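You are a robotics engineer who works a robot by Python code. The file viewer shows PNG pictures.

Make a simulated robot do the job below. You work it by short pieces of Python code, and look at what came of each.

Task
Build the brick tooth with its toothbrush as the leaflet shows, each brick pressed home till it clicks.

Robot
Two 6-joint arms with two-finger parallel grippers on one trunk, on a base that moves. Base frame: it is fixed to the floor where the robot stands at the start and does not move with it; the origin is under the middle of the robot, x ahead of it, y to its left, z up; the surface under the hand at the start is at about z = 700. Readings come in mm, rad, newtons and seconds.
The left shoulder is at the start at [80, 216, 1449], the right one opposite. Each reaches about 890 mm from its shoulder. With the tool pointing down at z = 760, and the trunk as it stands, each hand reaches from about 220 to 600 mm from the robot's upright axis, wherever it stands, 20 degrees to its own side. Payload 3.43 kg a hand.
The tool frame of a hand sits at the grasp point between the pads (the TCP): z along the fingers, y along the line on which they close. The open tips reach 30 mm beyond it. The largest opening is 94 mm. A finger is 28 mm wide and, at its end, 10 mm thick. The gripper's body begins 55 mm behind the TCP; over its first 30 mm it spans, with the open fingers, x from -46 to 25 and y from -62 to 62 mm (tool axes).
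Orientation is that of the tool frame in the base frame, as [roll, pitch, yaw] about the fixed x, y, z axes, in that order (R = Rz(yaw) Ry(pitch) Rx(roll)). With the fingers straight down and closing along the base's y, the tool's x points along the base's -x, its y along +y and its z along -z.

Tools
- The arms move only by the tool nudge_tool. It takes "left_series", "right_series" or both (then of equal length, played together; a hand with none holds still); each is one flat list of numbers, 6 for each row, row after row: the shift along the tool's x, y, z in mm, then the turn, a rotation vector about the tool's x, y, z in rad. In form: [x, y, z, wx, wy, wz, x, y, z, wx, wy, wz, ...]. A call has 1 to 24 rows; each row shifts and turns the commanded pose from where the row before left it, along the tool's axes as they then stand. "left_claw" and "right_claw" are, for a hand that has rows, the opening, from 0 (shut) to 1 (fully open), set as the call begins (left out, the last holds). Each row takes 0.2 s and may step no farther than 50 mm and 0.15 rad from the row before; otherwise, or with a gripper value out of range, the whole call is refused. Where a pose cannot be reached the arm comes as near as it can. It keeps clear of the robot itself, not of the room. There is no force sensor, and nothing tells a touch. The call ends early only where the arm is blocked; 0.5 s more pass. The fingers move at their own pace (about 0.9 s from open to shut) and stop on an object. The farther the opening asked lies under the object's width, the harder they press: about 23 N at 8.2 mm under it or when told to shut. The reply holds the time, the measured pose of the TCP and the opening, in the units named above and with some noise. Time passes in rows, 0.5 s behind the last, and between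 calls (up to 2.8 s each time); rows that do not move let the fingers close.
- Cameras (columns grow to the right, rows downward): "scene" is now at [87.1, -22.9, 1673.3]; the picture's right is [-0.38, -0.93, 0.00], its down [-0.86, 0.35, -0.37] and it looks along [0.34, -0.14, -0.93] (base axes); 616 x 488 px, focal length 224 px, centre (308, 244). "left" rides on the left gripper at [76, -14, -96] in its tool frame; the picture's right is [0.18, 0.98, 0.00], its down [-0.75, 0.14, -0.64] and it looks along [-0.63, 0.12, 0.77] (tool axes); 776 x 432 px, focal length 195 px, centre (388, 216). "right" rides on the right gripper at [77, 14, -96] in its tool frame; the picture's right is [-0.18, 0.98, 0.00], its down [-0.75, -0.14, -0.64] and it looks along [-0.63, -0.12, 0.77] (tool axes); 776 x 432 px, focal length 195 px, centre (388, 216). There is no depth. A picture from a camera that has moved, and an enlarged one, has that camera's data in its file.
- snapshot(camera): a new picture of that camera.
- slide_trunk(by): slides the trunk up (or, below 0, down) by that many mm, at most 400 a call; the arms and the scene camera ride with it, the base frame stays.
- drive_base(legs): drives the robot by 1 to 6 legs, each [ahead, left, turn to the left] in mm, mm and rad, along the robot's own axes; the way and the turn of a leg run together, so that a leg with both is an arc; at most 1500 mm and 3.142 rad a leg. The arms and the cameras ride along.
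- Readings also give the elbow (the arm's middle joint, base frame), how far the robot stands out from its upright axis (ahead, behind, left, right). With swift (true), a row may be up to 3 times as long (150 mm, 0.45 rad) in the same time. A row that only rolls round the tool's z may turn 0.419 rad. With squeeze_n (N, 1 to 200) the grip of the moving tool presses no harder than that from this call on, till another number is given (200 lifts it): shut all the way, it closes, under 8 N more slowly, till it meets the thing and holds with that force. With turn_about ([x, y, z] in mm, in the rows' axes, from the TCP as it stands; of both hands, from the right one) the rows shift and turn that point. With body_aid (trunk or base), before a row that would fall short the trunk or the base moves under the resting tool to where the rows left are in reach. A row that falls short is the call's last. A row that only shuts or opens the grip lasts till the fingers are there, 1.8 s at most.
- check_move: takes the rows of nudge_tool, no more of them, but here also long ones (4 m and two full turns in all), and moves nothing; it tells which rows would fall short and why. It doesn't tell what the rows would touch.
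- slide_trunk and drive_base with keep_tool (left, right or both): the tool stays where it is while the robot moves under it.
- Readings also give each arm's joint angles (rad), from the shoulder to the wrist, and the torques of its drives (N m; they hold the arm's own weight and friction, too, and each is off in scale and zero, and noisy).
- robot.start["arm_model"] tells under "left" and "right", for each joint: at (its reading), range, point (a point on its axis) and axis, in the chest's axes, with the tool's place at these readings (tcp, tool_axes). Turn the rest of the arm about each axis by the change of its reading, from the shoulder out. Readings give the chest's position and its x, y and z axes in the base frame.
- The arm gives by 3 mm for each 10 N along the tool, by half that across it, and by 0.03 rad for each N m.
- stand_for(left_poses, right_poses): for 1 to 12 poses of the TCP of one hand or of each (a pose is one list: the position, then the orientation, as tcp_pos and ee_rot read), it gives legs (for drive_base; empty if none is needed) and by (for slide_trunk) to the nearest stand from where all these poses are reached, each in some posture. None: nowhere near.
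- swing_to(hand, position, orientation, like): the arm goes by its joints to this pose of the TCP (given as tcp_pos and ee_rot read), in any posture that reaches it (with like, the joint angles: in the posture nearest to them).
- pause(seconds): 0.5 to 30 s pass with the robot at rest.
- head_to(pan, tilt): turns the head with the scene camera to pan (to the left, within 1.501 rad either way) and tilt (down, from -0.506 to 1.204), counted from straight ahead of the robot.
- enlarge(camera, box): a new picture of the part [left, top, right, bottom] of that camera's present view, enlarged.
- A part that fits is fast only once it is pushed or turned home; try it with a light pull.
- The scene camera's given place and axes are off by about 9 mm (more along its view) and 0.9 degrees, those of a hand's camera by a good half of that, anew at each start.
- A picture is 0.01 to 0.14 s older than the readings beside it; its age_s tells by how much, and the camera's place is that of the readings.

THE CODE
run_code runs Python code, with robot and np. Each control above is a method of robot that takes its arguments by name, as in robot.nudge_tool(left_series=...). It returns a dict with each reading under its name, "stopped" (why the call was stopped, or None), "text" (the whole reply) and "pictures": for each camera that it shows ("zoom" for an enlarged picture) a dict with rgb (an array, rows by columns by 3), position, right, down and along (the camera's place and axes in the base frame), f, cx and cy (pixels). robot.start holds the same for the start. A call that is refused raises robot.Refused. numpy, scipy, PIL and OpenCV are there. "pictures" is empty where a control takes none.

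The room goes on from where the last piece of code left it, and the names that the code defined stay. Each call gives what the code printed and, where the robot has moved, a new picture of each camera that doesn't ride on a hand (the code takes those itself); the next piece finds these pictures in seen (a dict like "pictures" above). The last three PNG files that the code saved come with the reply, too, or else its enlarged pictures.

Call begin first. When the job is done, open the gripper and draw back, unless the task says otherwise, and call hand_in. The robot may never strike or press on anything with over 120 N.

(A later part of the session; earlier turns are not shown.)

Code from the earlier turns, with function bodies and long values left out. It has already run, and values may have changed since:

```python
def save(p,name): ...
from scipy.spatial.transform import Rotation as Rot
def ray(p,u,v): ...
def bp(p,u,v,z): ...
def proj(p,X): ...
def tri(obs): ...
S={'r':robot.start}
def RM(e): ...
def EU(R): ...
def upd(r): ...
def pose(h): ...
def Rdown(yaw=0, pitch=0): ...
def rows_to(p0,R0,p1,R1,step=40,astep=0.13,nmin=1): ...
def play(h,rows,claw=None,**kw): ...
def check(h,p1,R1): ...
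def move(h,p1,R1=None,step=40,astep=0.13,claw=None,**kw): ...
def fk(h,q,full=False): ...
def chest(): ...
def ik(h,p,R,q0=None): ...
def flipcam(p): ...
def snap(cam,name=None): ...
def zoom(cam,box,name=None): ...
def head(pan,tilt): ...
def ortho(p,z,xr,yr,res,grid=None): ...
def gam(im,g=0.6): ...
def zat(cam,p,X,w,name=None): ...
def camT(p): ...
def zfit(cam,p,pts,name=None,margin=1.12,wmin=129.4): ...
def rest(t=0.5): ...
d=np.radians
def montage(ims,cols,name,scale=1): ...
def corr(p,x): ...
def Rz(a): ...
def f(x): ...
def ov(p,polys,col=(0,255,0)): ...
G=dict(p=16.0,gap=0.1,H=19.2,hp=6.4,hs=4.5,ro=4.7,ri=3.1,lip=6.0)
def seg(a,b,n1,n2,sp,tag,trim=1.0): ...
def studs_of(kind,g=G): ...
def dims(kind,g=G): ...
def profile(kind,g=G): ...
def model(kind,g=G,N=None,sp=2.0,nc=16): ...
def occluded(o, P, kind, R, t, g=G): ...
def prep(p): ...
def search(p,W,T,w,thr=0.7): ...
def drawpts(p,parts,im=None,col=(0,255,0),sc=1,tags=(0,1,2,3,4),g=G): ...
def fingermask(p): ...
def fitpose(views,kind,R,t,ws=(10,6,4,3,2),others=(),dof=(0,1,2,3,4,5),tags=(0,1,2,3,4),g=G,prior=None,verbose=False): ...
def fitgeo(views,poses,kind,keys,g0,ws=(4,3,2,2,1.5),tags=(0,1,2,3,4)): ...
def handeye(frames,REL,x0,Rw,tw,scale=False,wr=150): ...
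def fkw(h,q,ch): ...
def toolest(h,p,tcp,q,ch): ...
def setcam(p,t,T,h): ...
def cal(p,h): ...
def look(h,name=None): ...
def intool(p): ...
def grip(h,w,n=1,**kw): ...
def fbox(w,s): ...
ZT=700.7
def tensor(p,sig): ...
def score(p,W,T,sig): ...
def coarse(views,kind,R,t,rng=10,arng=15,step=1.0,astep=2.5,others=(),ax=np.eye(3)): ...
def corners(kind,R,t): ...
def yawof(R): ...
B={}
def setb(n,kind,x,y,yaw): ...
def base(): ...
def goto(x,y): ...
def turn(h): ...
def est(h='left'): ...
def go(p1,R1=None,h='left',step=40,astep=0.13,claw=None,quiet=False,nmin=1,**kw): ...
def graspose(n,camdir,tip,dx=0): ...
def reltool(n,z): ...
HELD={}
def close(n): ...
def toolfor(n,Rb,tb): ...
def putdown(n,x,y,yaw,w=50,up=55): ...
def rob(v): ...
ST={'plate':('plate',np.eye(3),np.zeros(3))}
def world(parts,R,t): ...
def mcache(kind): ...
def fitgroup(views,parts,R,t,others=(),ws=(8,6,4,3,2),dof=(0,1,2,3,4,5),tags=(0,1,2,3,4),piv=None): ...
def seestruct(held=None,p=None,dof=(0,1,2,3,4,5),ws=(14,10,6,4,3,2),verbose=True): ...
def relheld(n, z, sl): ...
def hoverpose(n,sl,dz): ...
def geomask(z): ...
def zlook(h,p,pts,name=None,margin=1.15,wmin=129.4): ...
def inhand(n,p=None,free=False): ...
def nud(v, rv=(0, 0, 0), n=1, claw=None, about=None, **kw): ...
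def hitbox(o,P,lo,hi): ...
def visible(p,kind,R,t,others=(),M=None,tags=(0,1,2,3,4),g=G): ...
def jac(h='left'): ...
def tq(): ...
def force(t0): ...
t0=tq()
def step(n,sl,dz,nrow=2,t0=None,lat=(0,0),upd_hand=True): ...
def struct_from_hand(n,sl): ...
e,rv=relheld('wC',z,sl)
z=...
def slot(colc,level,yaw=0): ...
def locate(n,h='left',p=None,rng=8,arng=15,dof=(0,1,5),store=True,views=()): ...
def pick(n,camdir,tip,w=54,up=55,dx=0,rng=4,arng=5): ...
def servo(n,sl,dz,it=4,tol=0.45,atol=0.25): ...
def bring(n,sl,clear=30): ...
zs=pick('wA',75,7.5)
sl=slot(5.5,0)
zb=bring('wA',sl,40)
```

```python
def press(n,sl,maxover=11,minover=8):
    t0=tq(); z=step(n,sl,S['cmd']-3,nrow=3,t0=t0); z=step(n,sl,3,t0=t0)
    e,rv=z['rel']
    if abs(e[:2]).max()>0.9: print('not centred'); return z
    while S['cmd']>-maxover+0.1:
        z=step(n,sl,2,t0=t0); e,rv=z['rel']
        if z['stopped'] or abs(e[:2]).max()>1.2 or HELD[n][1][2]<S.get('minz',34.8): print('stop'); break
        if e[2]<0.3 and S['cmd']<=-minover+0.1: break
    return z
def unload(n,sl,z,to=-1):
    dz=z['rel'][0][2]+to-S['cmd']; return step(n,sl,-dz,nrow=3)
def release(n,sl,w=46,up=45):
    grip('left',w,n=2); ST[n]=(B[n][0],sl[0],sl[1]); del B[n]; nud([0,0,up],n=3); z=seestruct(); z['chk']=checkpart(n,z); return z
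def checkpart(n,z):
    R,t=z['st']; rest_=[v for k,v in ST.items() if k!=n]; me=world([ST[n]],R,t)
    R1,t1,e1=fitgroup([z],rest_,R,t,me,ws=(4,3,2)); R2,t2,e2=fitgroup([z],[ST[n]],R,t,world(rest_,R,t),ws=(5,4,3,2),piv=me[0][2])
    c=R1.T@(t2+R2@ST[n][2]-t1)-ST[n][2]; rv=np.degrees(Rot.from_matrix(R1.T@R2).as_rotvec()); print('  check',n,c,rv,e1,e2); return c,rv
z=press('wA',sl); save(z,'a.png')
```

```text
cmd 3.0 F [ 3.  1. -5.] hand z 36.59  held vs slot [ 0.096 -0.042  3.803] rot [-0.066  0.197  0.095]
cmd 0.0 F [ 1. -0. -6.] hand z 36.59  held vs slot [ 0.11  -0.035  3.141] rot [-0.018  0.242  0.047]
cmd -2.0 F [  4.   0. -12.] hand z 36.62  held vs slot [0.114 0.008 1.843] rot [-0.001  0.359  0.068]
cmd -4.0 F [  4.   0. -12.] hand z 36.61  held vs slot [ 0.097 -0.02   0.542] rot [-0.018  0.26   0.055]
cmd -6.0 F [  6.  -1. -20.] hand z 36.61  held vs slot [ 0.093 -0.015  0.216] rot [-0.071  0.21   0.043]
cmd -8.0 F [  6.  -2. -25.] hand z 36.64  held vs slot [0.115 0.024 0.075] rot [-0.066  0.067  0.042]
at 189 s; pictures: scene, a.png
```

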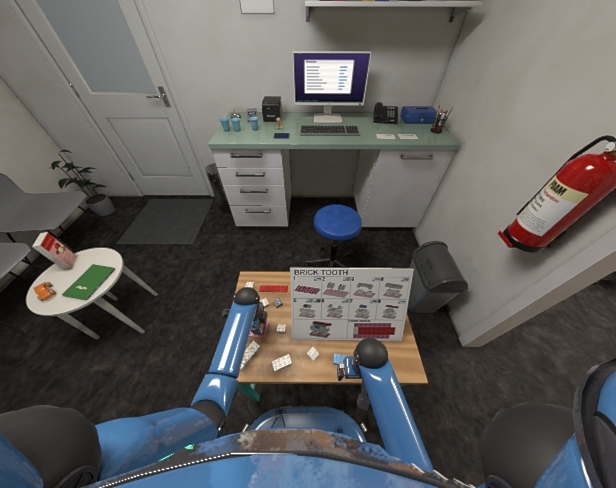

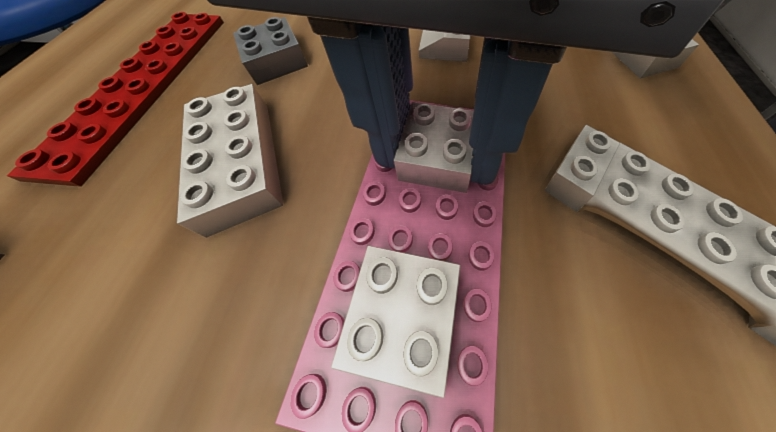

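```python
def pulltest(n,sl,z,lift=3):
    z=unload(n,sl,z,to=0); z0=z['st'][1][2]; S['T']=z['tool']
    nud([0,0,lift],n=2); struct_from_hand(n,sl); z=seestruct(n); e,rv=relheld(n,z,sl); print('  pull: plate rose by %.2f'%(z['st'][1][2]-z0))
    nud([0,0,-lift-1],n=2); struct_from_hand(n,sl); z2=seestruct(n); relheld(n,z2,sl); return z
def struct_from_hand(n,sl):
    tt,T=est(); Rb=T@HELD[n][0]; tb=tt+T@HELD[n][1]; R0=B['plate'][1]
    k=np.round(yawof((R0@sl[0]).T@Rb)/90)*90; R=Rb@Rz(d(-k))@sl[0].T; B['plate']=('plate',R,tb-R@sl[1])
z=step('wA',sl,2.5); zp=pulltest('wA',sl,z); zr=release('wA',sl)
montage([zp['ov'],zr['ov']],2,'a.png')
```

```text
cmd -10.5 F  hand z 36.56  held vs slot [0.094 0.046 0.073] rot [-0.003 -0.153  0.046]
cmd 0.1 F  hand z 36.49  held vs slot [0.094 0.026 0.128] rot [-0.005 -0.175  0.043]
struct [450.162  59.015 704.889] yaw -104.32 tilt [-0.011 -0.325] (0.18, 648)
  held vs slot [0.074 0.018 0.104] rot [ 0.007 -0.161  0.038]
  pull: plate rose by 3.82
struct [449.618  58.583 700.654] yaw -104.29 tilt [-0.05  -0.319] (0.18, 646)
  held vs slot [0.074 0.013 0.15 ] rot [-0.015 -0.159  0.039]
left width 45.5
struct [448.969  58.134 700.131] yaw -104.35 tilt [ 0.174 -0.015] (0.18, 1108)
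  check wA [-0.063 -0.054  0.28 ] [ 0.031 -0.071  0.006] (0.2, 899) (0.11, 207)
at 194 s; pictures: scene, a.png
```

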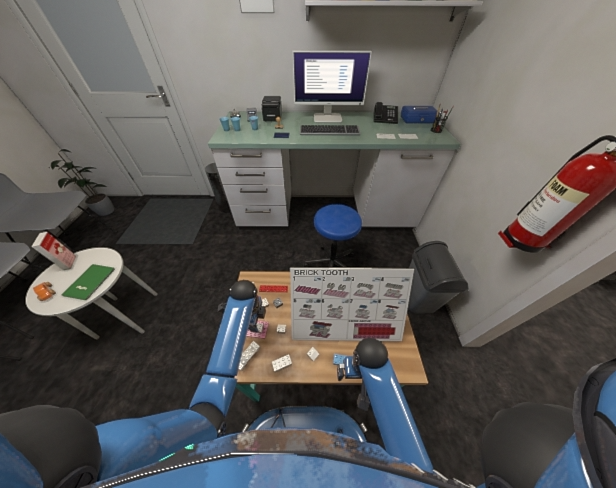

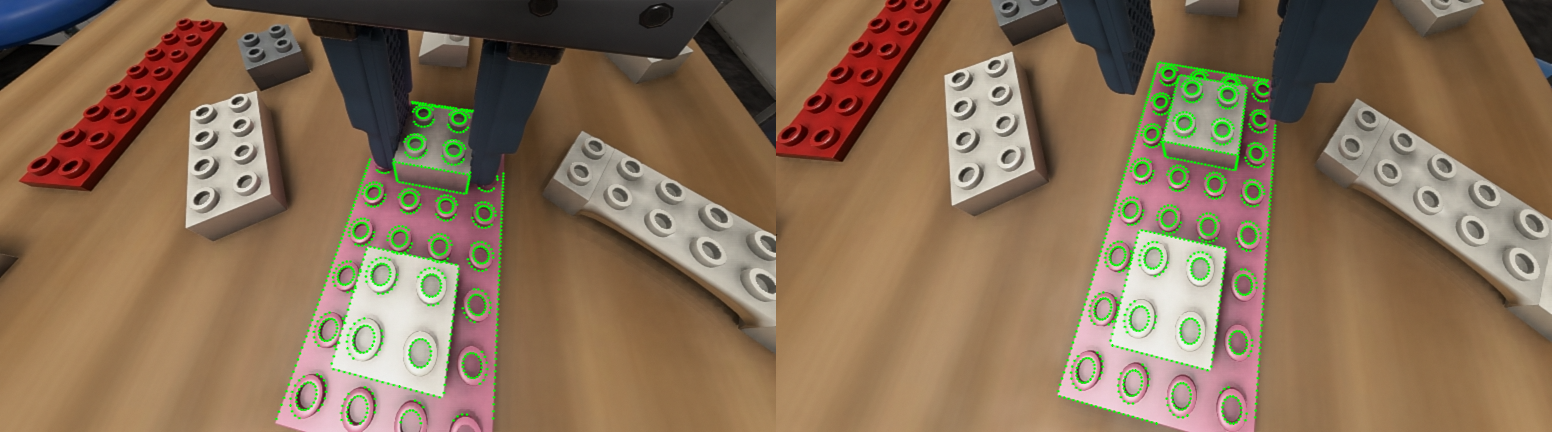

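```python
R=Rdown(d(-99.8),d(18)); go([440,20,810],R); p1=look('left'); z=locate('sA',p=p1,rng=3,arng=5)
go([400,10,800],Rdown(d(-80),d(25))); p2=look('left')
edge=np.array([[390,-88,700],[528,-105,978]],float); foot=np.array([[390,-86,700.7],[565,-108,700.7]])
montage([ov(p1,[edge,foot]),ov(p2,[edge,foot]),z['ov']],2,'a.png')
```

```text
left at [439.748  20.968 811.037] err [-0.252  0.968  1.037] rot err [-0.222 -0.049  0.04 ] w 45.5
sA [429.96  -60.886 700.7  ] yaw -9.82 (0.31, 149) moved [-0.164  1.082  0.   ]
left at [400.34   10.602 799.114] err [ 0.34   0.602 -0.886] rot err [ 0.329 -0.072 -0.091] w 45.5
at 196 s; pictures: scene, a.png
```

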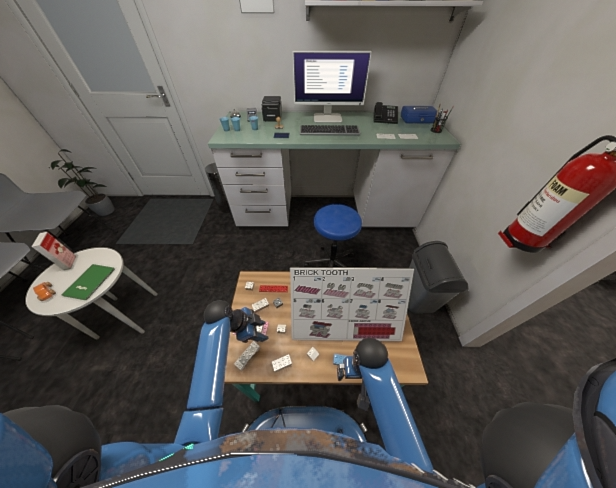

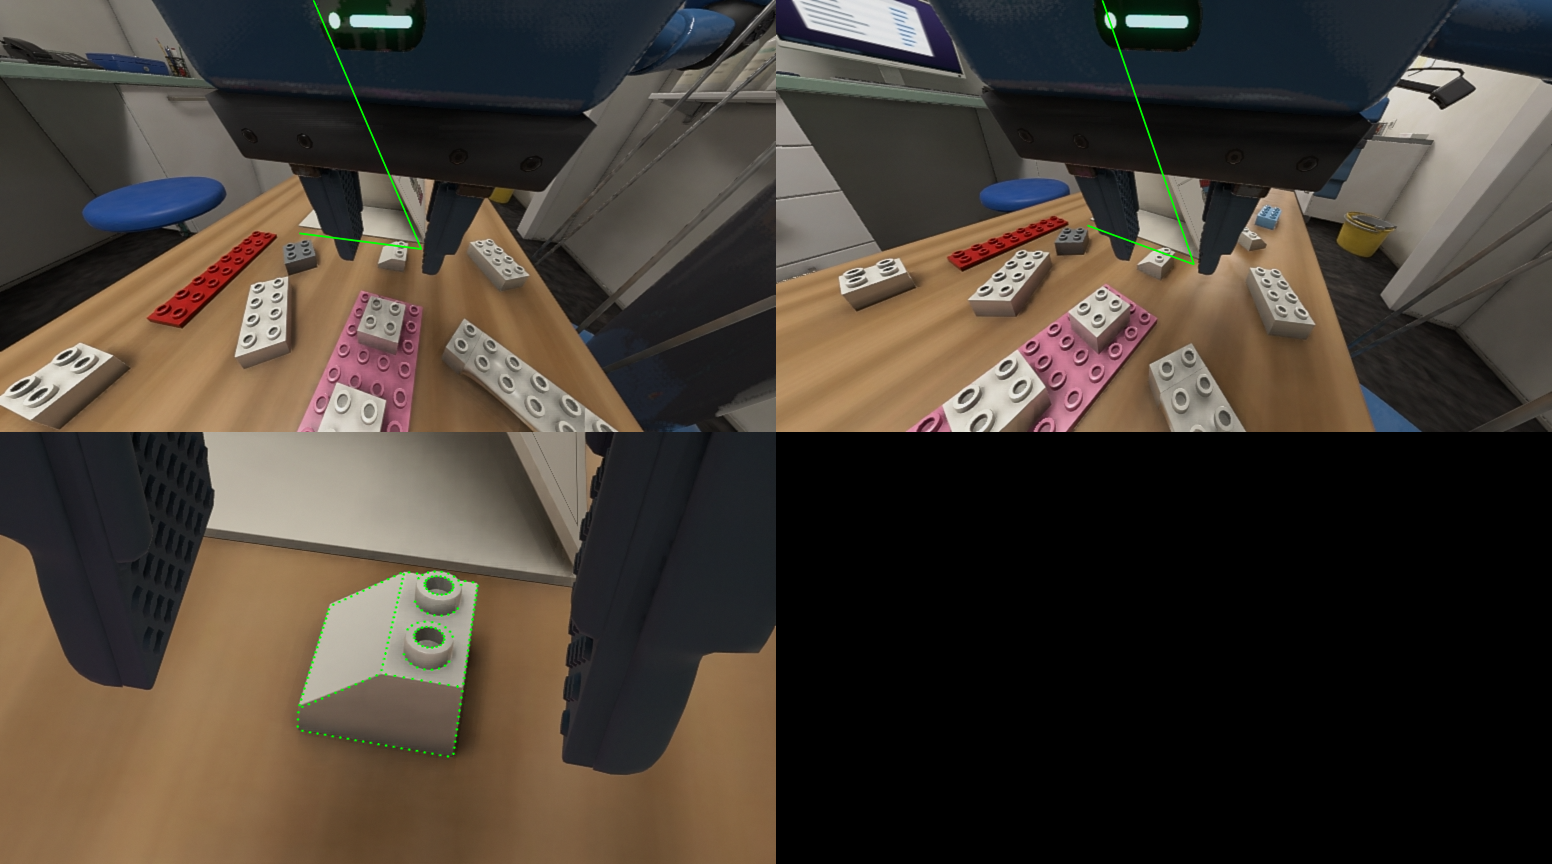

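```python
print('foot edge',bp(z,210,107,700.7),bp(z,573,153,700.7),bp(p1,299,226,700.7))
k,Rb,tb=B['sA']; R=Rdown(d(yawof(Rb)-90),d(18)); tipc=tb+[0,0,5.3]; P=tipc-30*R[:,2]; print(P,R[:,0])
go(P-60*R[:,2],R,claw=47/94); z1=locate('sA',rng=2,arng=2.5)
k,Rb,tb=B['sA']; tipc=tb+[0,0,5.3]; P=tipc-30*R[:,2]
go(P-22*R[:,2],R,step=15); go(P-4*R[:,2],R,step=8); z2=locate('sA',rng=2,arng=2.5,dof=(0,1,2,5),store=False); t,T=z2['tool']
print('lowest tip corner z',min((t+T@[x,y,30])[2] for x in (-14,14) for y in (-25,25)))
PS=zoom('scene',[230,270,360,375])
montage([z2['ov'],look('left')],2,'a.png'); save(PS,'b.png')
```

```text
foot edge [ 472.726 -108.884  700.7  ] [384.902 -97.797 700.7  ] [ 572.995 -126.168  700.7  ]
[431.541 -51.751 734.532] [ 0.162  0.937 -0.309]
left at [434.532 -33.445 792.736] err [-0.17   0.037  1.141] rot err [-0.32   0.142 -0.013] w 52.5
sA [430.464 -60.869 700.7  ] yaw -9.85 (0.38, 140) moved [0.504 0.017 0.   ]
left at [433.735 -45.278 755.397] err [ 0.531 -0.243 -0.058] rot err [ 0.258 -0.315 -0.014] w 46.6
left at [432.383 -51.255 737.483] err [ 0.127 -0.739 -0.853] rot err [-0.15   0.324  0.043] w 46.6
sA [430.515 -61.265 701.522] yaw -9.83 (0.48, 140) moved [ 0.051 -0.396  0.822]
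lowest tip corner z 704.4834329080204
at 199 s; pictures: scene, a.png, b.png
```

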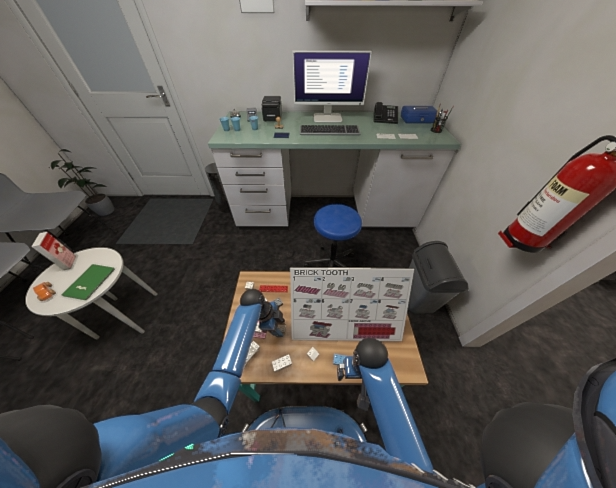

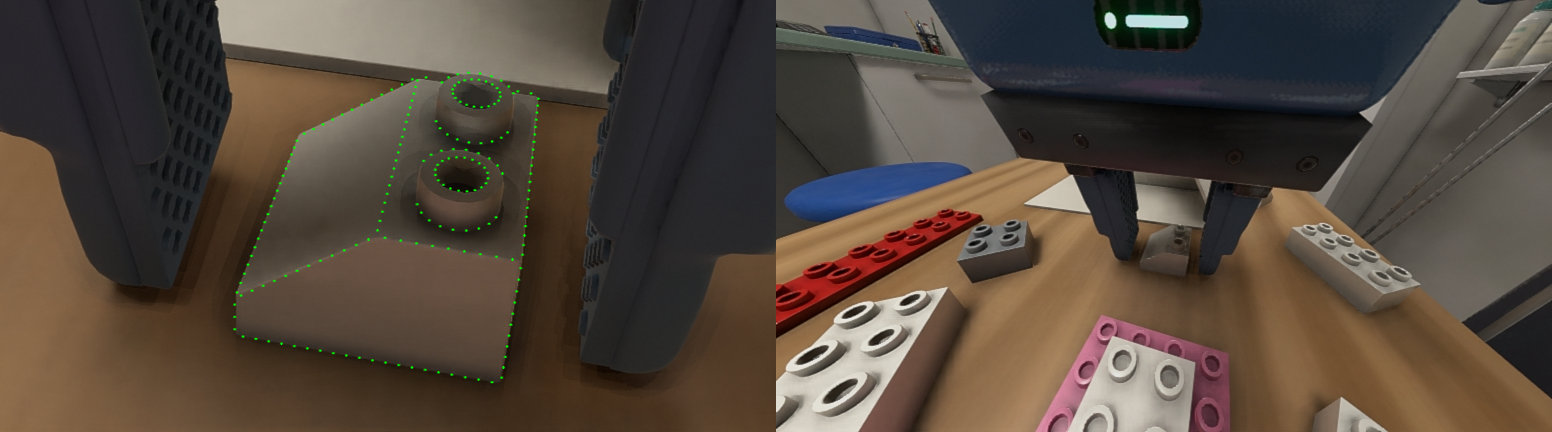

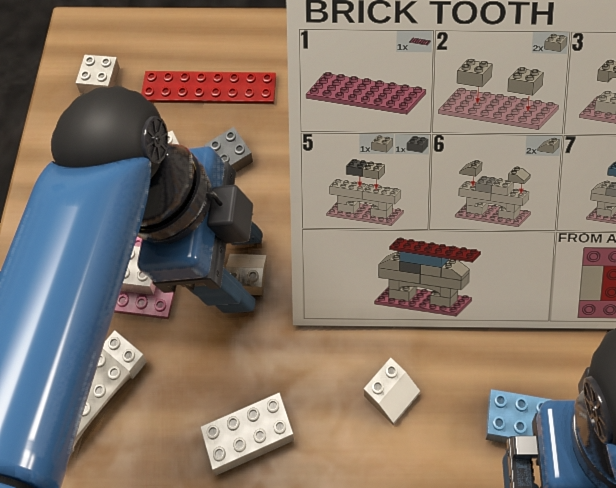

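```python
S['T']=z2['tool']; nud([-0.5,-3,-2.2],n=2); z2=locate('sA',rng=2,arng=2.5,dof=(0,1,2,5)); t,T=z2['tool']
print('lowest tip corner above table',min((t+T@[x,y,30])[2] for x in (-14,14) for y in (-25,25))-B['sA'][2][2])
close('sA'); S['T']=est(); nud([2,6,12],n=3); za=inhand('sA',free=True); nud([8,25,40],n=3); zb=inhand('sA',free=True)
montage([za['ov'],zb['ov']],2,'a.png')
```

```text
sA [431.072 -61.029 701.418] yaw -9.85 (0.44, 143) moved [ 0.608 -0.159  0.718]
lowest tip corner above table 0.47130823529334975
left width 30.8
sA in hand free [ 3.854  0.114 34.906] [-0.721 18.583 -0.176] (0.36, 113) | square [ 3.711  0.    35.225] pitch 18.56 (0.42, 108)
sA in hand free [ 3.776 -0.1   35.004] [-0.021 18.403  0.195] (0.46, 120) | square [ 3.796  0.    34.932] pitch 18.33 (0.51, 104)
at 203 s; pictures: scene, a.png
```

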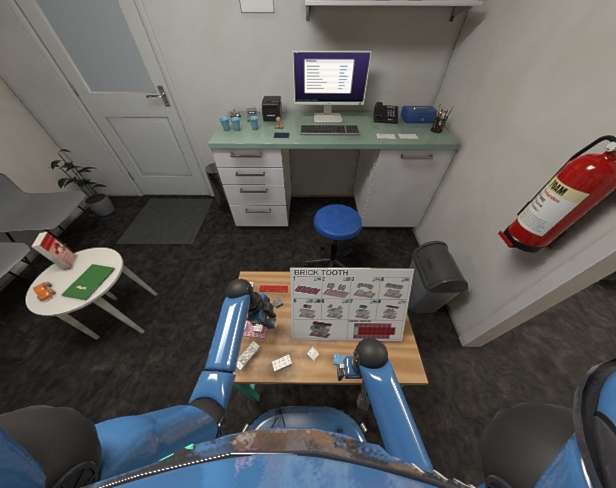

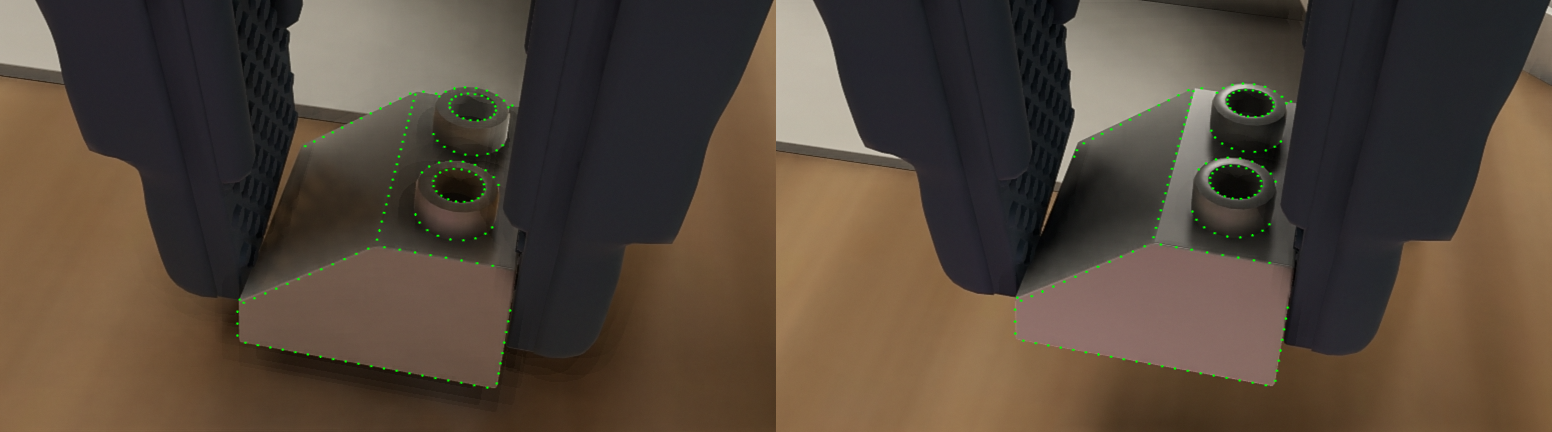

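```python
P,R=toolfor('sA',Rz(d(-10)),[570,95,ZT]); print(check('left',P,R))
t,T=est(); go([t[0]+20,t[1]+30,800],quiet=True); go([P[0],P[1],800],R); go(P+[0,0,10],R,step=20); go(P+[0,0,0.2],R,step=4)
grip('left',44,n=2); B['sA']=('slope',Rz(d(-10)),np.array([570,95,ZT])); go(P+[0,0,55],R,step=15); z=locate('sA',rng=3,arng=5)
go([400,90,810],Rdown(d(-43.2))); p=look('left'); z2=locate('arch',p=p,rng=3,arng=5)
montage([z['ov'],z2['ov']],2,'a.png')
```

```text
every row is in reach
left at [570.891 103.174 800.713] err [-0.529  0.841  0.713] rot err [ 0.216 -0.321  0.247] w 30.7
left at [571.696 102.383 743.945] err [ 0.275  0.049 -1.161] rot err [-0.411  0.034  0.252] w 30.7
left at [571.533 101.399 736.134] err [ 0.113 -0.934  0.829] rot err [ 0.104 -0.037 -0.311] w 30.7
left width 43.9
left at [570.204 102.758 791.689] err [-1.217  0.425  1.583] rot err [ 0.141 -0.169 -0.244] w 43.9
sA [569.707  94.257 700.7  ] yaw -10.10 (0.39, 140) moved [-0.293 -0.743  0.   ]
left at [400.083  89.167 810.113] err [ 0.083 -0.833  0.113] rot err [-0.041  0.228  0.316] w 43.9
arch [346.979  66.222 700.7  ] yaw -43.37 (0.25, 451) moved [-0.279  0.375  0.   ]
at 211 s; pictures: scene, a.png
```

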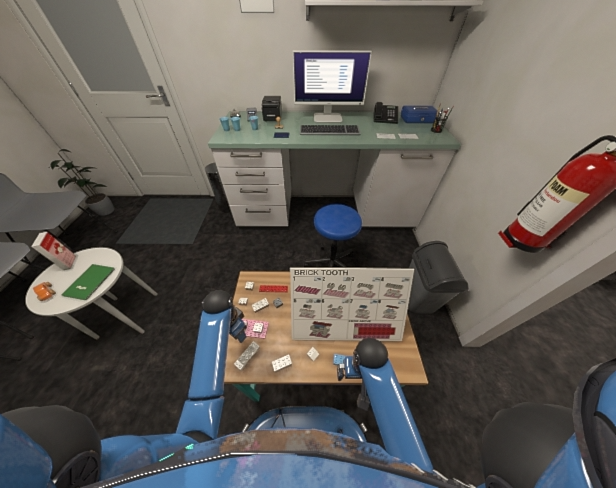

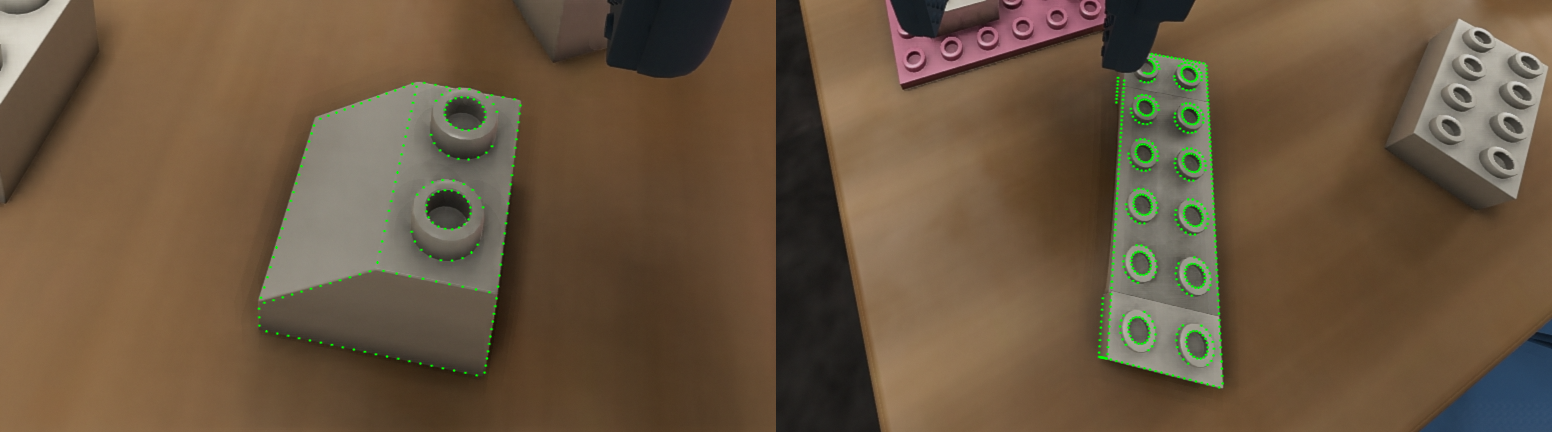

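```python
zs=pick('arch',137,6,up=60)
sl=slot(3.5,1); zb=bring('arch',sl,30)
montage([z['ov'] for z in [zs[1]]+zb],2,'a.png')
```

```text
left at [346.411  66.431 781.99 ] err [-0.568  0.209  0.29 ] rot err [-0.083 -0.178 -0.016] w 54.0
arch [347.617  66.392 700.7  ] yaw -43.29 (0.33, 494) moved [0.637 0.17  0.   ]
left at [347.442  66.948 736.868] err [-0.174  0.556  0.168] rot err [-0.018  0.313 -0.072] w 54.0
arch [347.414  66.402 700.7  ] yaw -43.31 (0.3, 495) moved [-0.202  0.01   0.   ]
  in tool: [-0.49  -0.272 36.168] rot [  0.228   0.215 179.951]
left width 30.3
arch in hand free [ 0.254 -0.172 35.433] [ 0.391 -0.41  -0.043] (0.17, 447) | square [ 0.2    0.    35.507] pitch -0.47 (0.21, 442)
arch in hand free [ 0.246 -0.085 35.401] [ 0.241 -0.464 -0.051] (0.16, 457) | square [ 0.217  0.    35.439] pitch -0.50 (0.2, 459)
struct [449.99   59.025 700.685] yaw -104.31 tilt [0.104 0.097] (0.19, 378)
  held vs slot [ 0.304  0.856 13.887] rot [ 0.146 -0.025  0.087]
  held vs slot [-0.309 -0.833  7.31 ] rot [ 0.247 -0.127  0.091]
  held vs slot [-0.345  0.294  8.345] rot [-0.209 -0.247  0.088]
at 222 s; pictures: scene, a.png
```

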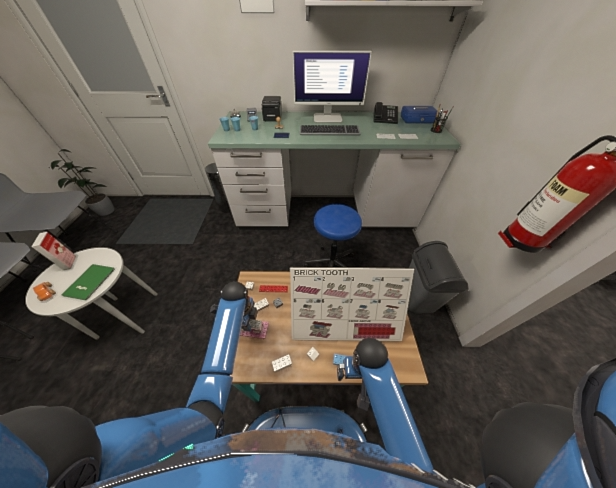

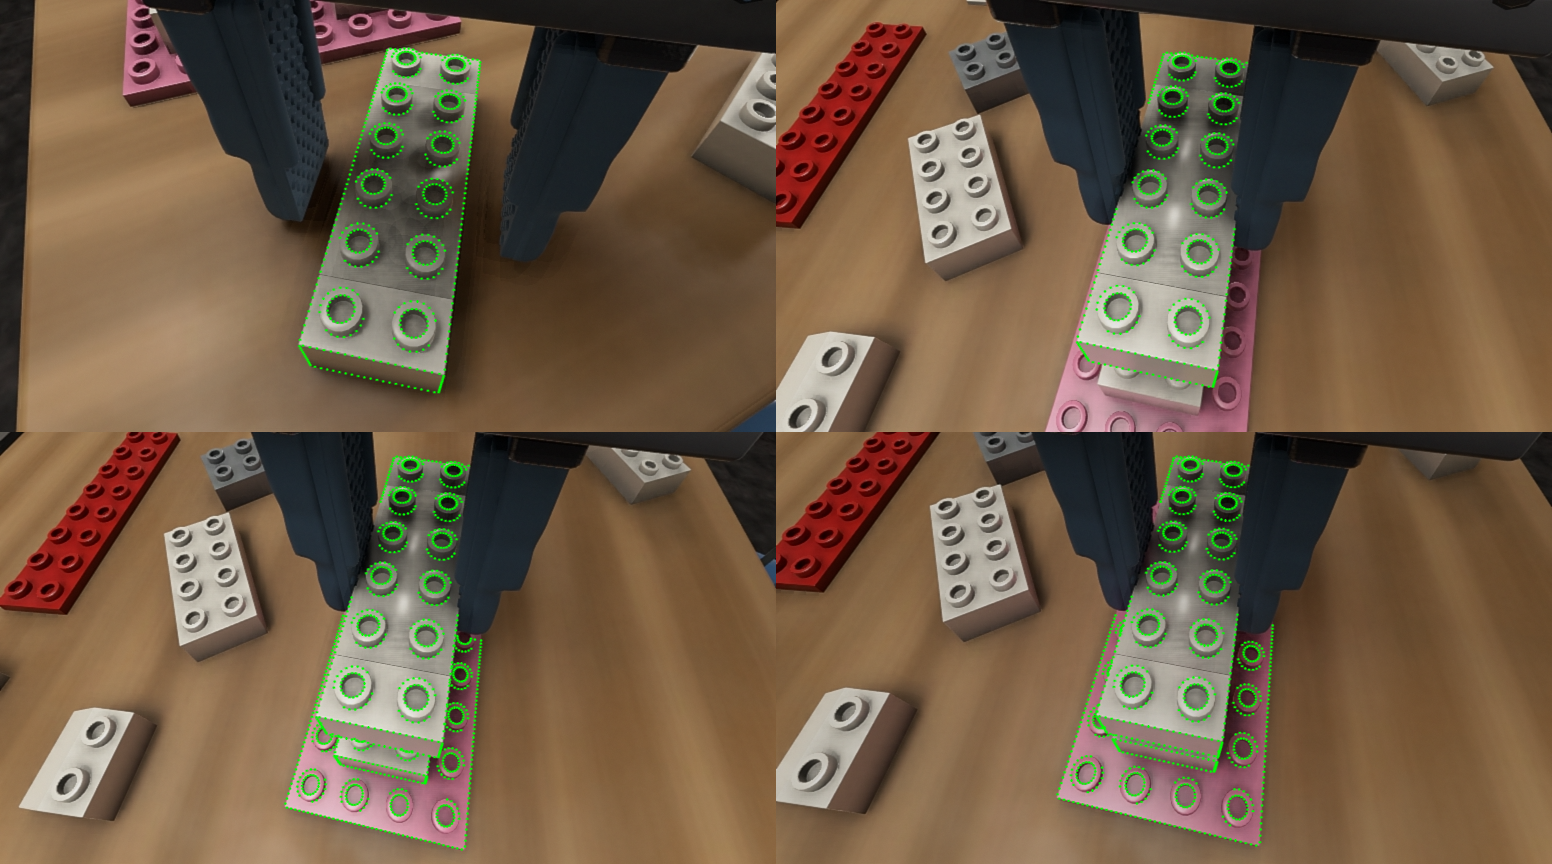

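```python
S['minz']=32
z=press('arch',sl,maxover=12,minover=10); save(z,'a.png')
```

```text
cmd 3.0 F [ 0.  1. -2.] hand z 35.46  held vs slot [0.243 0.204 3.152] rot [-0.357  0.042 -0.006]
cmd 0.0 F [-0. -2. -7.] hand z 35.49  held vs slot [0.216 0.169 2.725] rot [-0.164  0.107  0.012]
cmd -2.0 F [ 2. -1. -8.] hand z 35.50  held vs slot [0.264 0.134 0.559] rot [-0.095  0.178  0.008]
cmd -4.0 F [  2.  -1. -10.] hand z 35.43  held vs slot [ 0.179  0.169 -0.032] rot [-0.028  0.325  0.015]
cmd -6.0 F [  3.  -1. -15.] hand z 35.45  held vs slot [ 0.244  0.176 -0.098] rot [-0.049  0.365  0.026]
cmd -8.0 F [  4.  -1. -20.] hand z 35.46  held vs slot [ 0.242  0.155 -0.122] rot [0.034 0.332 0.024]
cmd -10.0 F [  6.  -4. -27.] hand z 35.43  held vs slot [ 0.211  0.163 -0.095] rot [0.016 0.332 0.023]
at 227 s; pictures: scene, a.png
```

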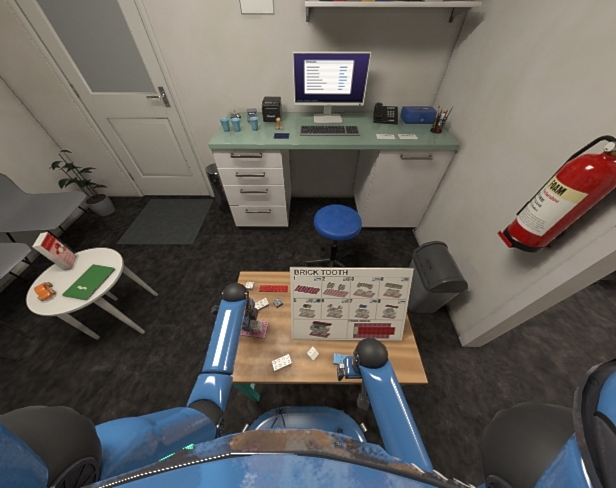

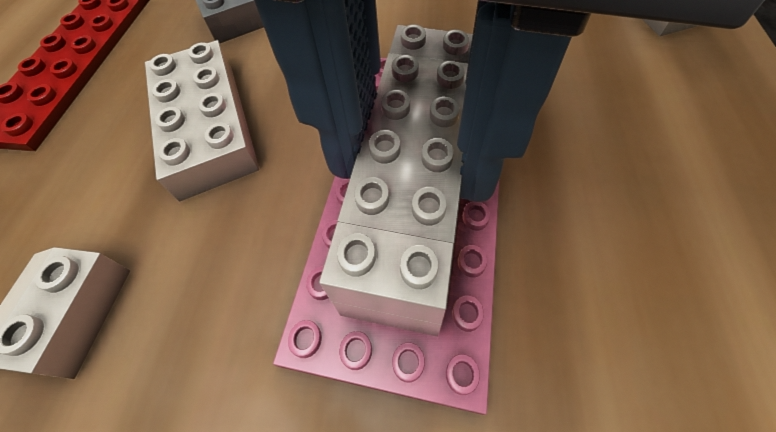

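```python
z=step('arch',sl,2); zp=pulltest('arch',sl,z); zr=release('arch',sl,up=50)
def sideview(zt,back=75,pitch=20,w=80,dx=0,check_=True):
    _,R,t=B['plate']; P=t-R[:,1]*back+R[:,0]*dx; P[2]=zt; Rt=Rdown(d(yawof(R)+90),d(pitch))
    t0,_=est(); go([P[0],P[1],max(t0[2],zt)],Rt,claw=w/94,quiet=True); go(P,Rt,quiet=True); z=seestruct()
    if check_:
        for n in ST:
            if n!='plate': checkpart(n,z)
    return z
zv=sideview(765,back=70,pitch=15,w=94)
montage([zv['ov'],zv['rgb']],1,'a.png',1.5)
```

```text
cmd -12.0 F  hand z 35.43  held vs slot [ 0.222  0.239 -0.154] rot [0.015 0.367 0.046]
cmd -0.2 F  hand z 35.30  held vs slot [ 0.157  0.174 -0.053] rot [0.003 0.48  0.045]
struct [448.405  58.102 703.534] yaw -104.34 tilt [0.373 0.483] (0.19, 367)
  held vs slot [ 0.134  0.196 -0.001] rot [-0.008  0.405  0.055]
  pull: plate rose by 2.37
struct [448.844  58.847 701.056] yaw -104.31 tilt [0.145 0.43 ] (0.19, 365)
  held vs slot [ 0.16   0.196 -0.056] rot [-0.03   0.501  0.053]
left width 45.8
struct [449.15   59.634 700.694] yaw -104.26 tilt [ 0.191 -0.177] (0.16, 1113)
  check arch [ 0.028 -0.015  0.206] [-0.085  0.155  0.021] (0.17, 625) (0.14, 491)
struct [448.795  59.227 701.312] yaw -104.25 tilt [ 0.102 -0.018] (0.35, 1099)
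  check wC [-0.041  0.62  -0.575] [-0.111 -0.463  0.128] (0.35, 1047) (0.17, 51)
  check wA [-0.799 -1.053  0.838] [-0.261  0.76   1.851] (0.35, 1062) (0.26, 39)
  check arch [ 0.016  0.398 -0.089] [-0.212  0.063  0.043] (0.24, 658) (0.36, 442)
at 236 s; pictures: scene, a.png
```

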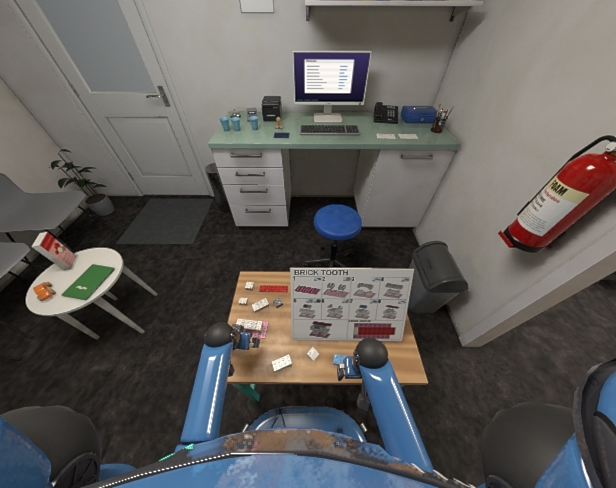

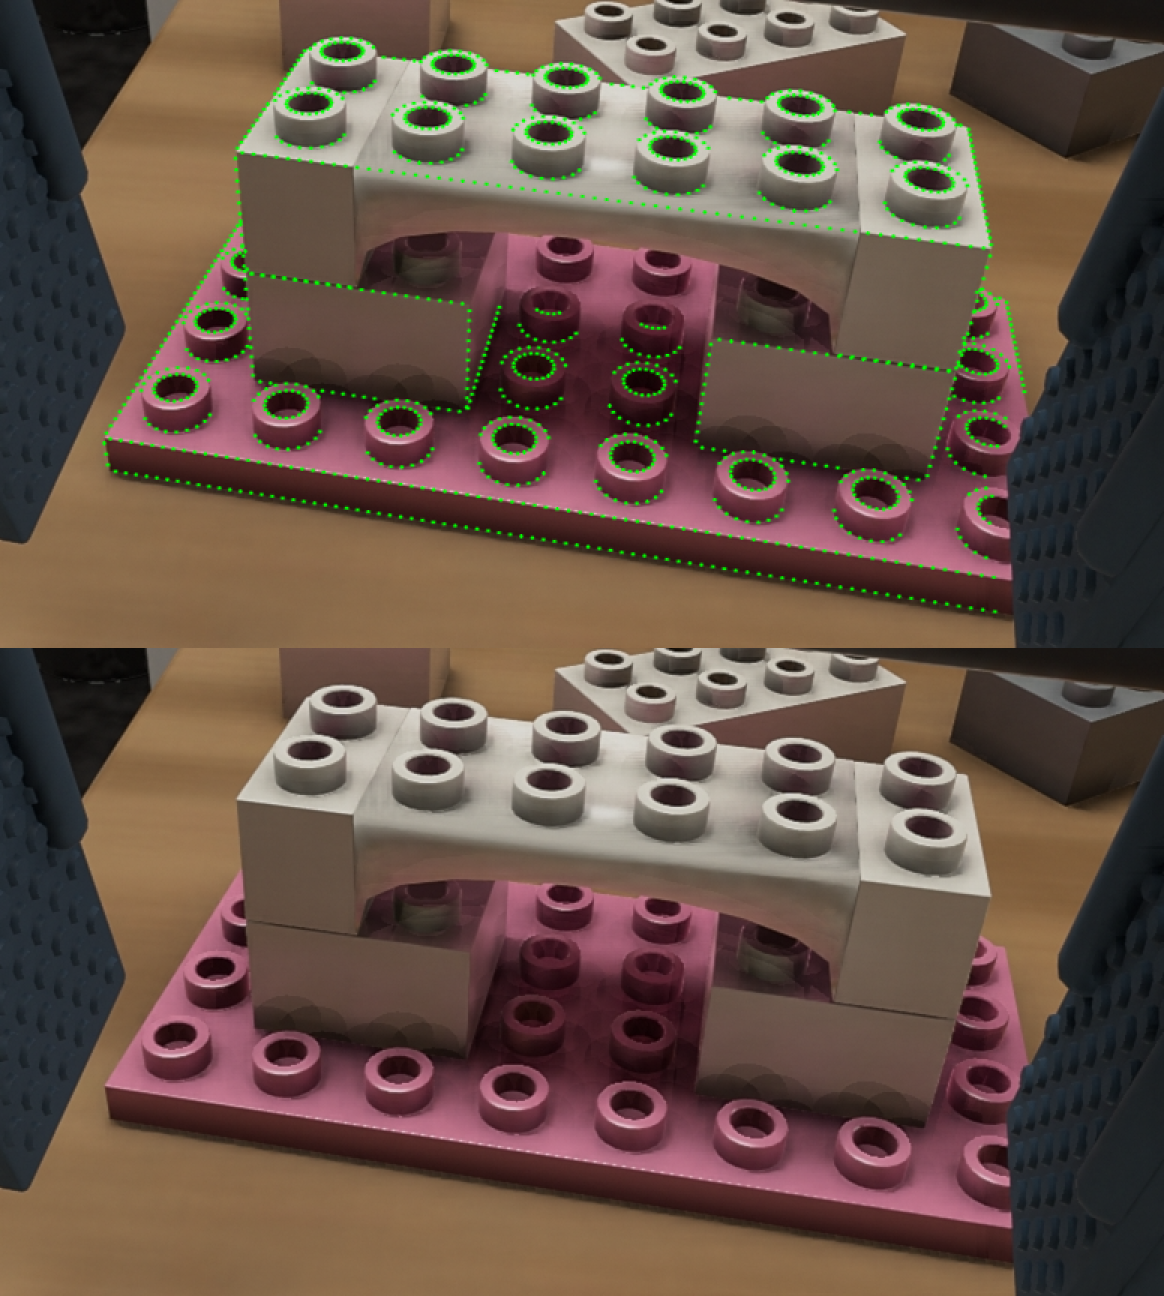

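```python
def graspose(n,camdir,tip,dx=0):
    kind,R,t=B[n]; y=yawof(R); opts=[y+k for k in ((0,90,180,270) if kind=='b22' else (0,180))]
    a=min(opts,key=lambda o:abs((o-camdir+180)%360-180))
    return t+Rz(d(a))@[dx,0,0]+[0,0,tip+30],Rdown(d(a+180))
t,T=est(); go([t[0],t[1],815],quiet=True); go([480,40,815],Rdown(d(-68)),claw=54/94,quiet=True)
zs=pick('w4B',112,7,up=60,dx=7)
sl=slot(5.5,2); zb=bring('w4B',sl,30)
montage([z['ov'] for z in [zs[1]]+zb],2,'a.png')
```

```text
left at [537.718  27.846 783.772] err [0.3   0.351 1.072] rot err [-0.262  0.19   0.22 ] w 54.0
w4B [539.711  20.906 700.7  ] yaw -67.82 (0.25, 357) moved [-0.342 -0.104  0.   ]
left at [536.086  27.096 736.481] err [-0.983 -0.292 -1.219] rot err [ 0.244  0.229 -0.385] w 54.0
w4B [539.265  20.724 700.7  ] yaw -67.90 (0.35, 357) moved [-0.446 -0.182  0.   ]
  in tool: [-7.292  0.662 35.741] rot [  0.119   0.312 179.697]
left width 30.8
w4B in hand free [-7.474 -0.004 36.802] [-0.097 -0.088 -0.218] (0.2, 310) | square [-7.6    0.    36.945] pitch -0.19 (0.25, 310)
w4B in hand free [-7.468 -0.014 36.811] [-0.072 -0.108 -0.168] (0.16, 315) | square [-7.574  0.    36.935] pitch -0.19 (0.25, 315)
struct [450.537  58.406 701.075] yaw -104.22 tilt [ 0.178 -0.104] (0.22, 757)
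  held vs slot [-0.725 -0.148 14.001] rot [0.398 0.071 0.238]
  held vs slot [ 0.38  -0.069  7.268] rot [-0.154 -0.004 -0.28 ]
  held vs slot [ 0.237 -0.004  7.7  ] rot [-0.119  0.011 -0.254]
  held vs slot [0.249 0.201 7.412] rot [0.377 0.054 0.282]
  held vs slot [0.297 0.361 7.193] rot [-0.096  0.007  0.252]
at 250 s; pictures: scene, a.png
```

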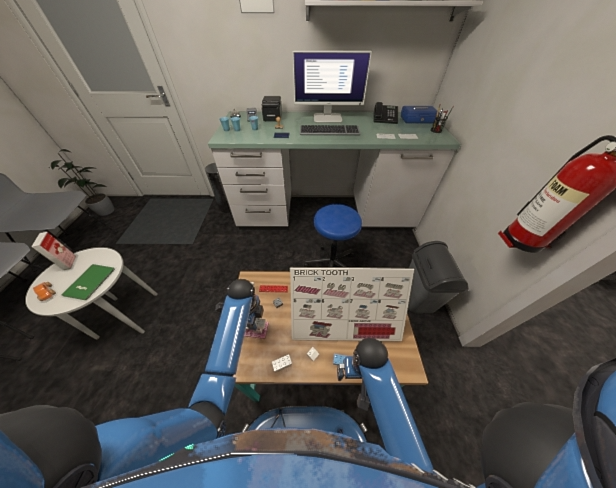

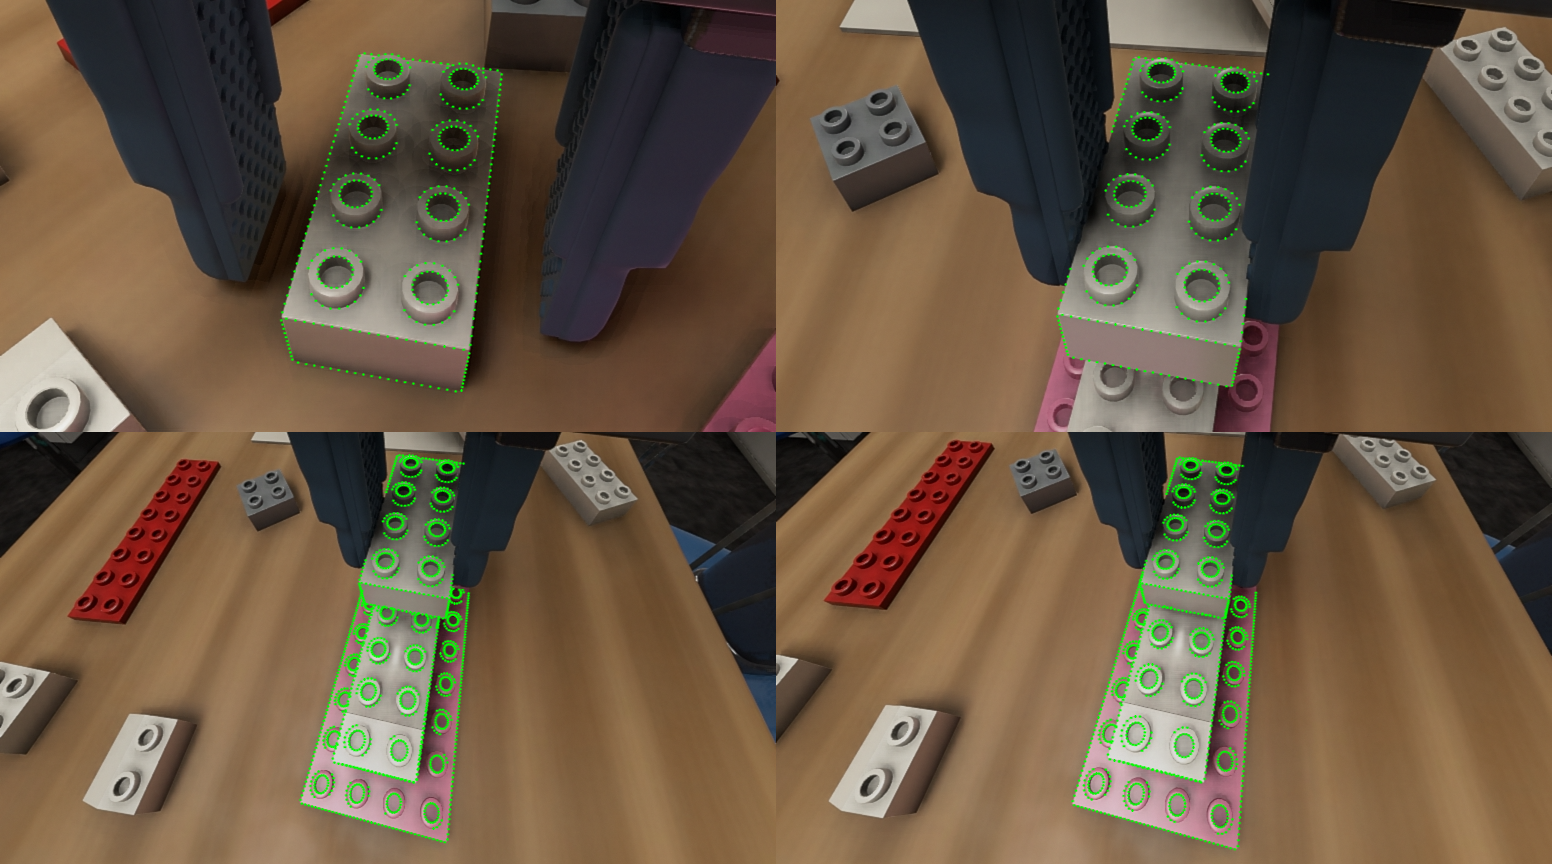

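```python
z=press('w4B',sl,maxover=14,minover=12); save(z,'a.png')
```

```text
cmd 3.0 F [-0. -2. -3.] hand z 37.02  held vs slot [0.26  0.    3.231] rot [-0.171 -0.06  -0.126]
cmd 0.0 F [-1. -1. -4.] hand z 36.99  held vs slot [ 0.231 -0.006  3.202] rot [-0.082 -0.035 -0.129]
cmd -2.0 F [  1.   2. -10.] hand z 37.02  held vs slot [0.253 0.016 2.891] rot [-0.083 -0.144 -0.147]
cmd -4.0 F [  2.   1. -16.] hand z 37.03  held vs slot [0.259 0.031 2.622] rot [-0.029 -0.176 -0.136]
cmd -6.0 F [  5.   1. -19.] hand z 36.94  held vs slot [ 0.185  0.036 -0.04 ] rot [-0.018 -0.113 -0.141]
cmd -8.0 F [  2.  -3. -19.] hand z 36.96  held vs slot [ 0.197  0.033 -0.015] rot [-0.079 -0.13  -0.131]
cmd -10.0 F [  3.  -3. -24.] hand z 36.92  held vs slot [ 0.186  0.07  -0.074] rot [-0.054 -0.112 -0.111]
cmd -12.0 F [  4.  -4. -28.] hand z 36.87  held vs slot [ 0.193  0.114 -0.115] rot [ 0.057 -0.131 -0.076]
at 256 s; pictures: scene, a.png
```

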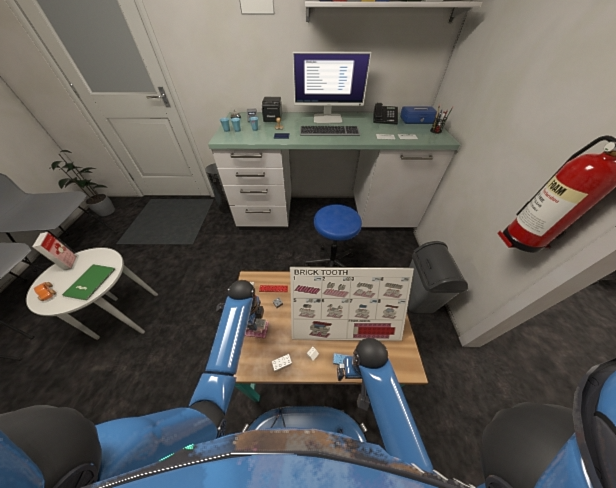

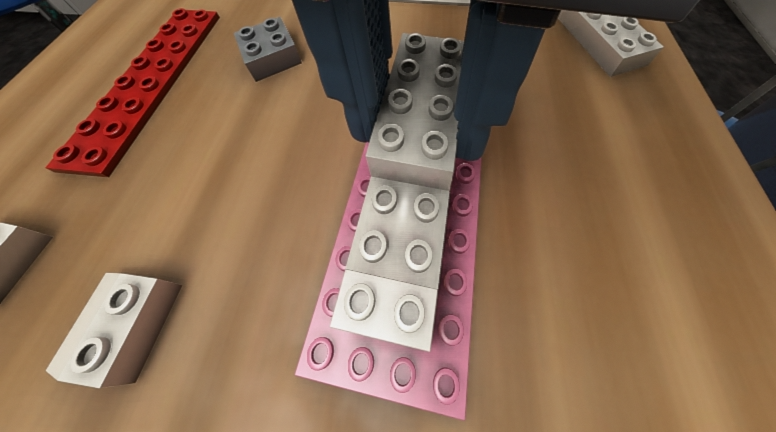

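```python
zp=pulltest('w4B',sl,z); zr=release('w4B',sl,up=45)
go([330,-30,820],Rdown(d(-70)),claw=54/94,quiet=True); z0=locate('w4A',rng=8,arng=12)
zs=pick('w4A',110,7,up=85,dx=-8)
montage([zr['ov']]+[z['ov'] for z in zs],2,'a.png')
```

```text
cmd -0.1 F  hand z 36.81  held vs slot [ 0.149  0.078 -0.014] rot [ 0.047 -0.097 -0.063]
struct [449.105  59.071 703.601] yaw -103.91 tilt [ 0.421 -0.117] (0.22, 658)
  held vs slot [ 0.144  0.069 -0.01 ] rot [ 0.061 -0.082 -0.067]
  pull: plate rose by 2.61
struct [449.651  59.119 700.599] yaw -103.92 tilt [ 0.32  -0.158] (0.22, 656)
  held vs slot [0.143 0.076 0.001] rot [ 0.054 -0.084 -0.061]
left width 45.7
struct [450.048  59.255 701.023] yaw -104.39 tilt [ 0.199 -0.162] (0.18, 1128)
  check w4B [-0.045  0.021  0.269] [ 0.035 -0.01   0.07 ] (0.22, 768) (0.11, 359)
w4A [305.709 -56.386 700.7  ] yaw -75.12 (0.15, 277) moved [3.709 0.614 0.   ]
left at [307.82  -62.794 783.374] err [0.056 1.323 0.674] rot err [-0.005  0.136 -0.002] w 53.8
w4A [305.393 -56.613 700.7  ] yaw -75.10 (0.15, 356) moved [-0.316 -0.227  0.   ]
left at [307.759 -64.695 737.939] err [ 0.309 -0.351  0.239] rot err [-0.072 -0.331 -0.065] w 53.8
w4A [305.533 -56.082 700.7  ] yaw -75.11 (0.19, 356) moved [0.14 0.53 0.  ]
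  in tool: [ 8.995 -0.143 37.214] rot [ -0.302  -0.155 179.95 ]
left width 30.5
w4A in hand free [ 8.818 -0.1   38.325] [0.312 0.084 0.008] (0.16, 317) | square [ 8.815  0.    38.322] pitch 0.07 (0.18, 317)
at 268 s; pictures: scene, a.png
```

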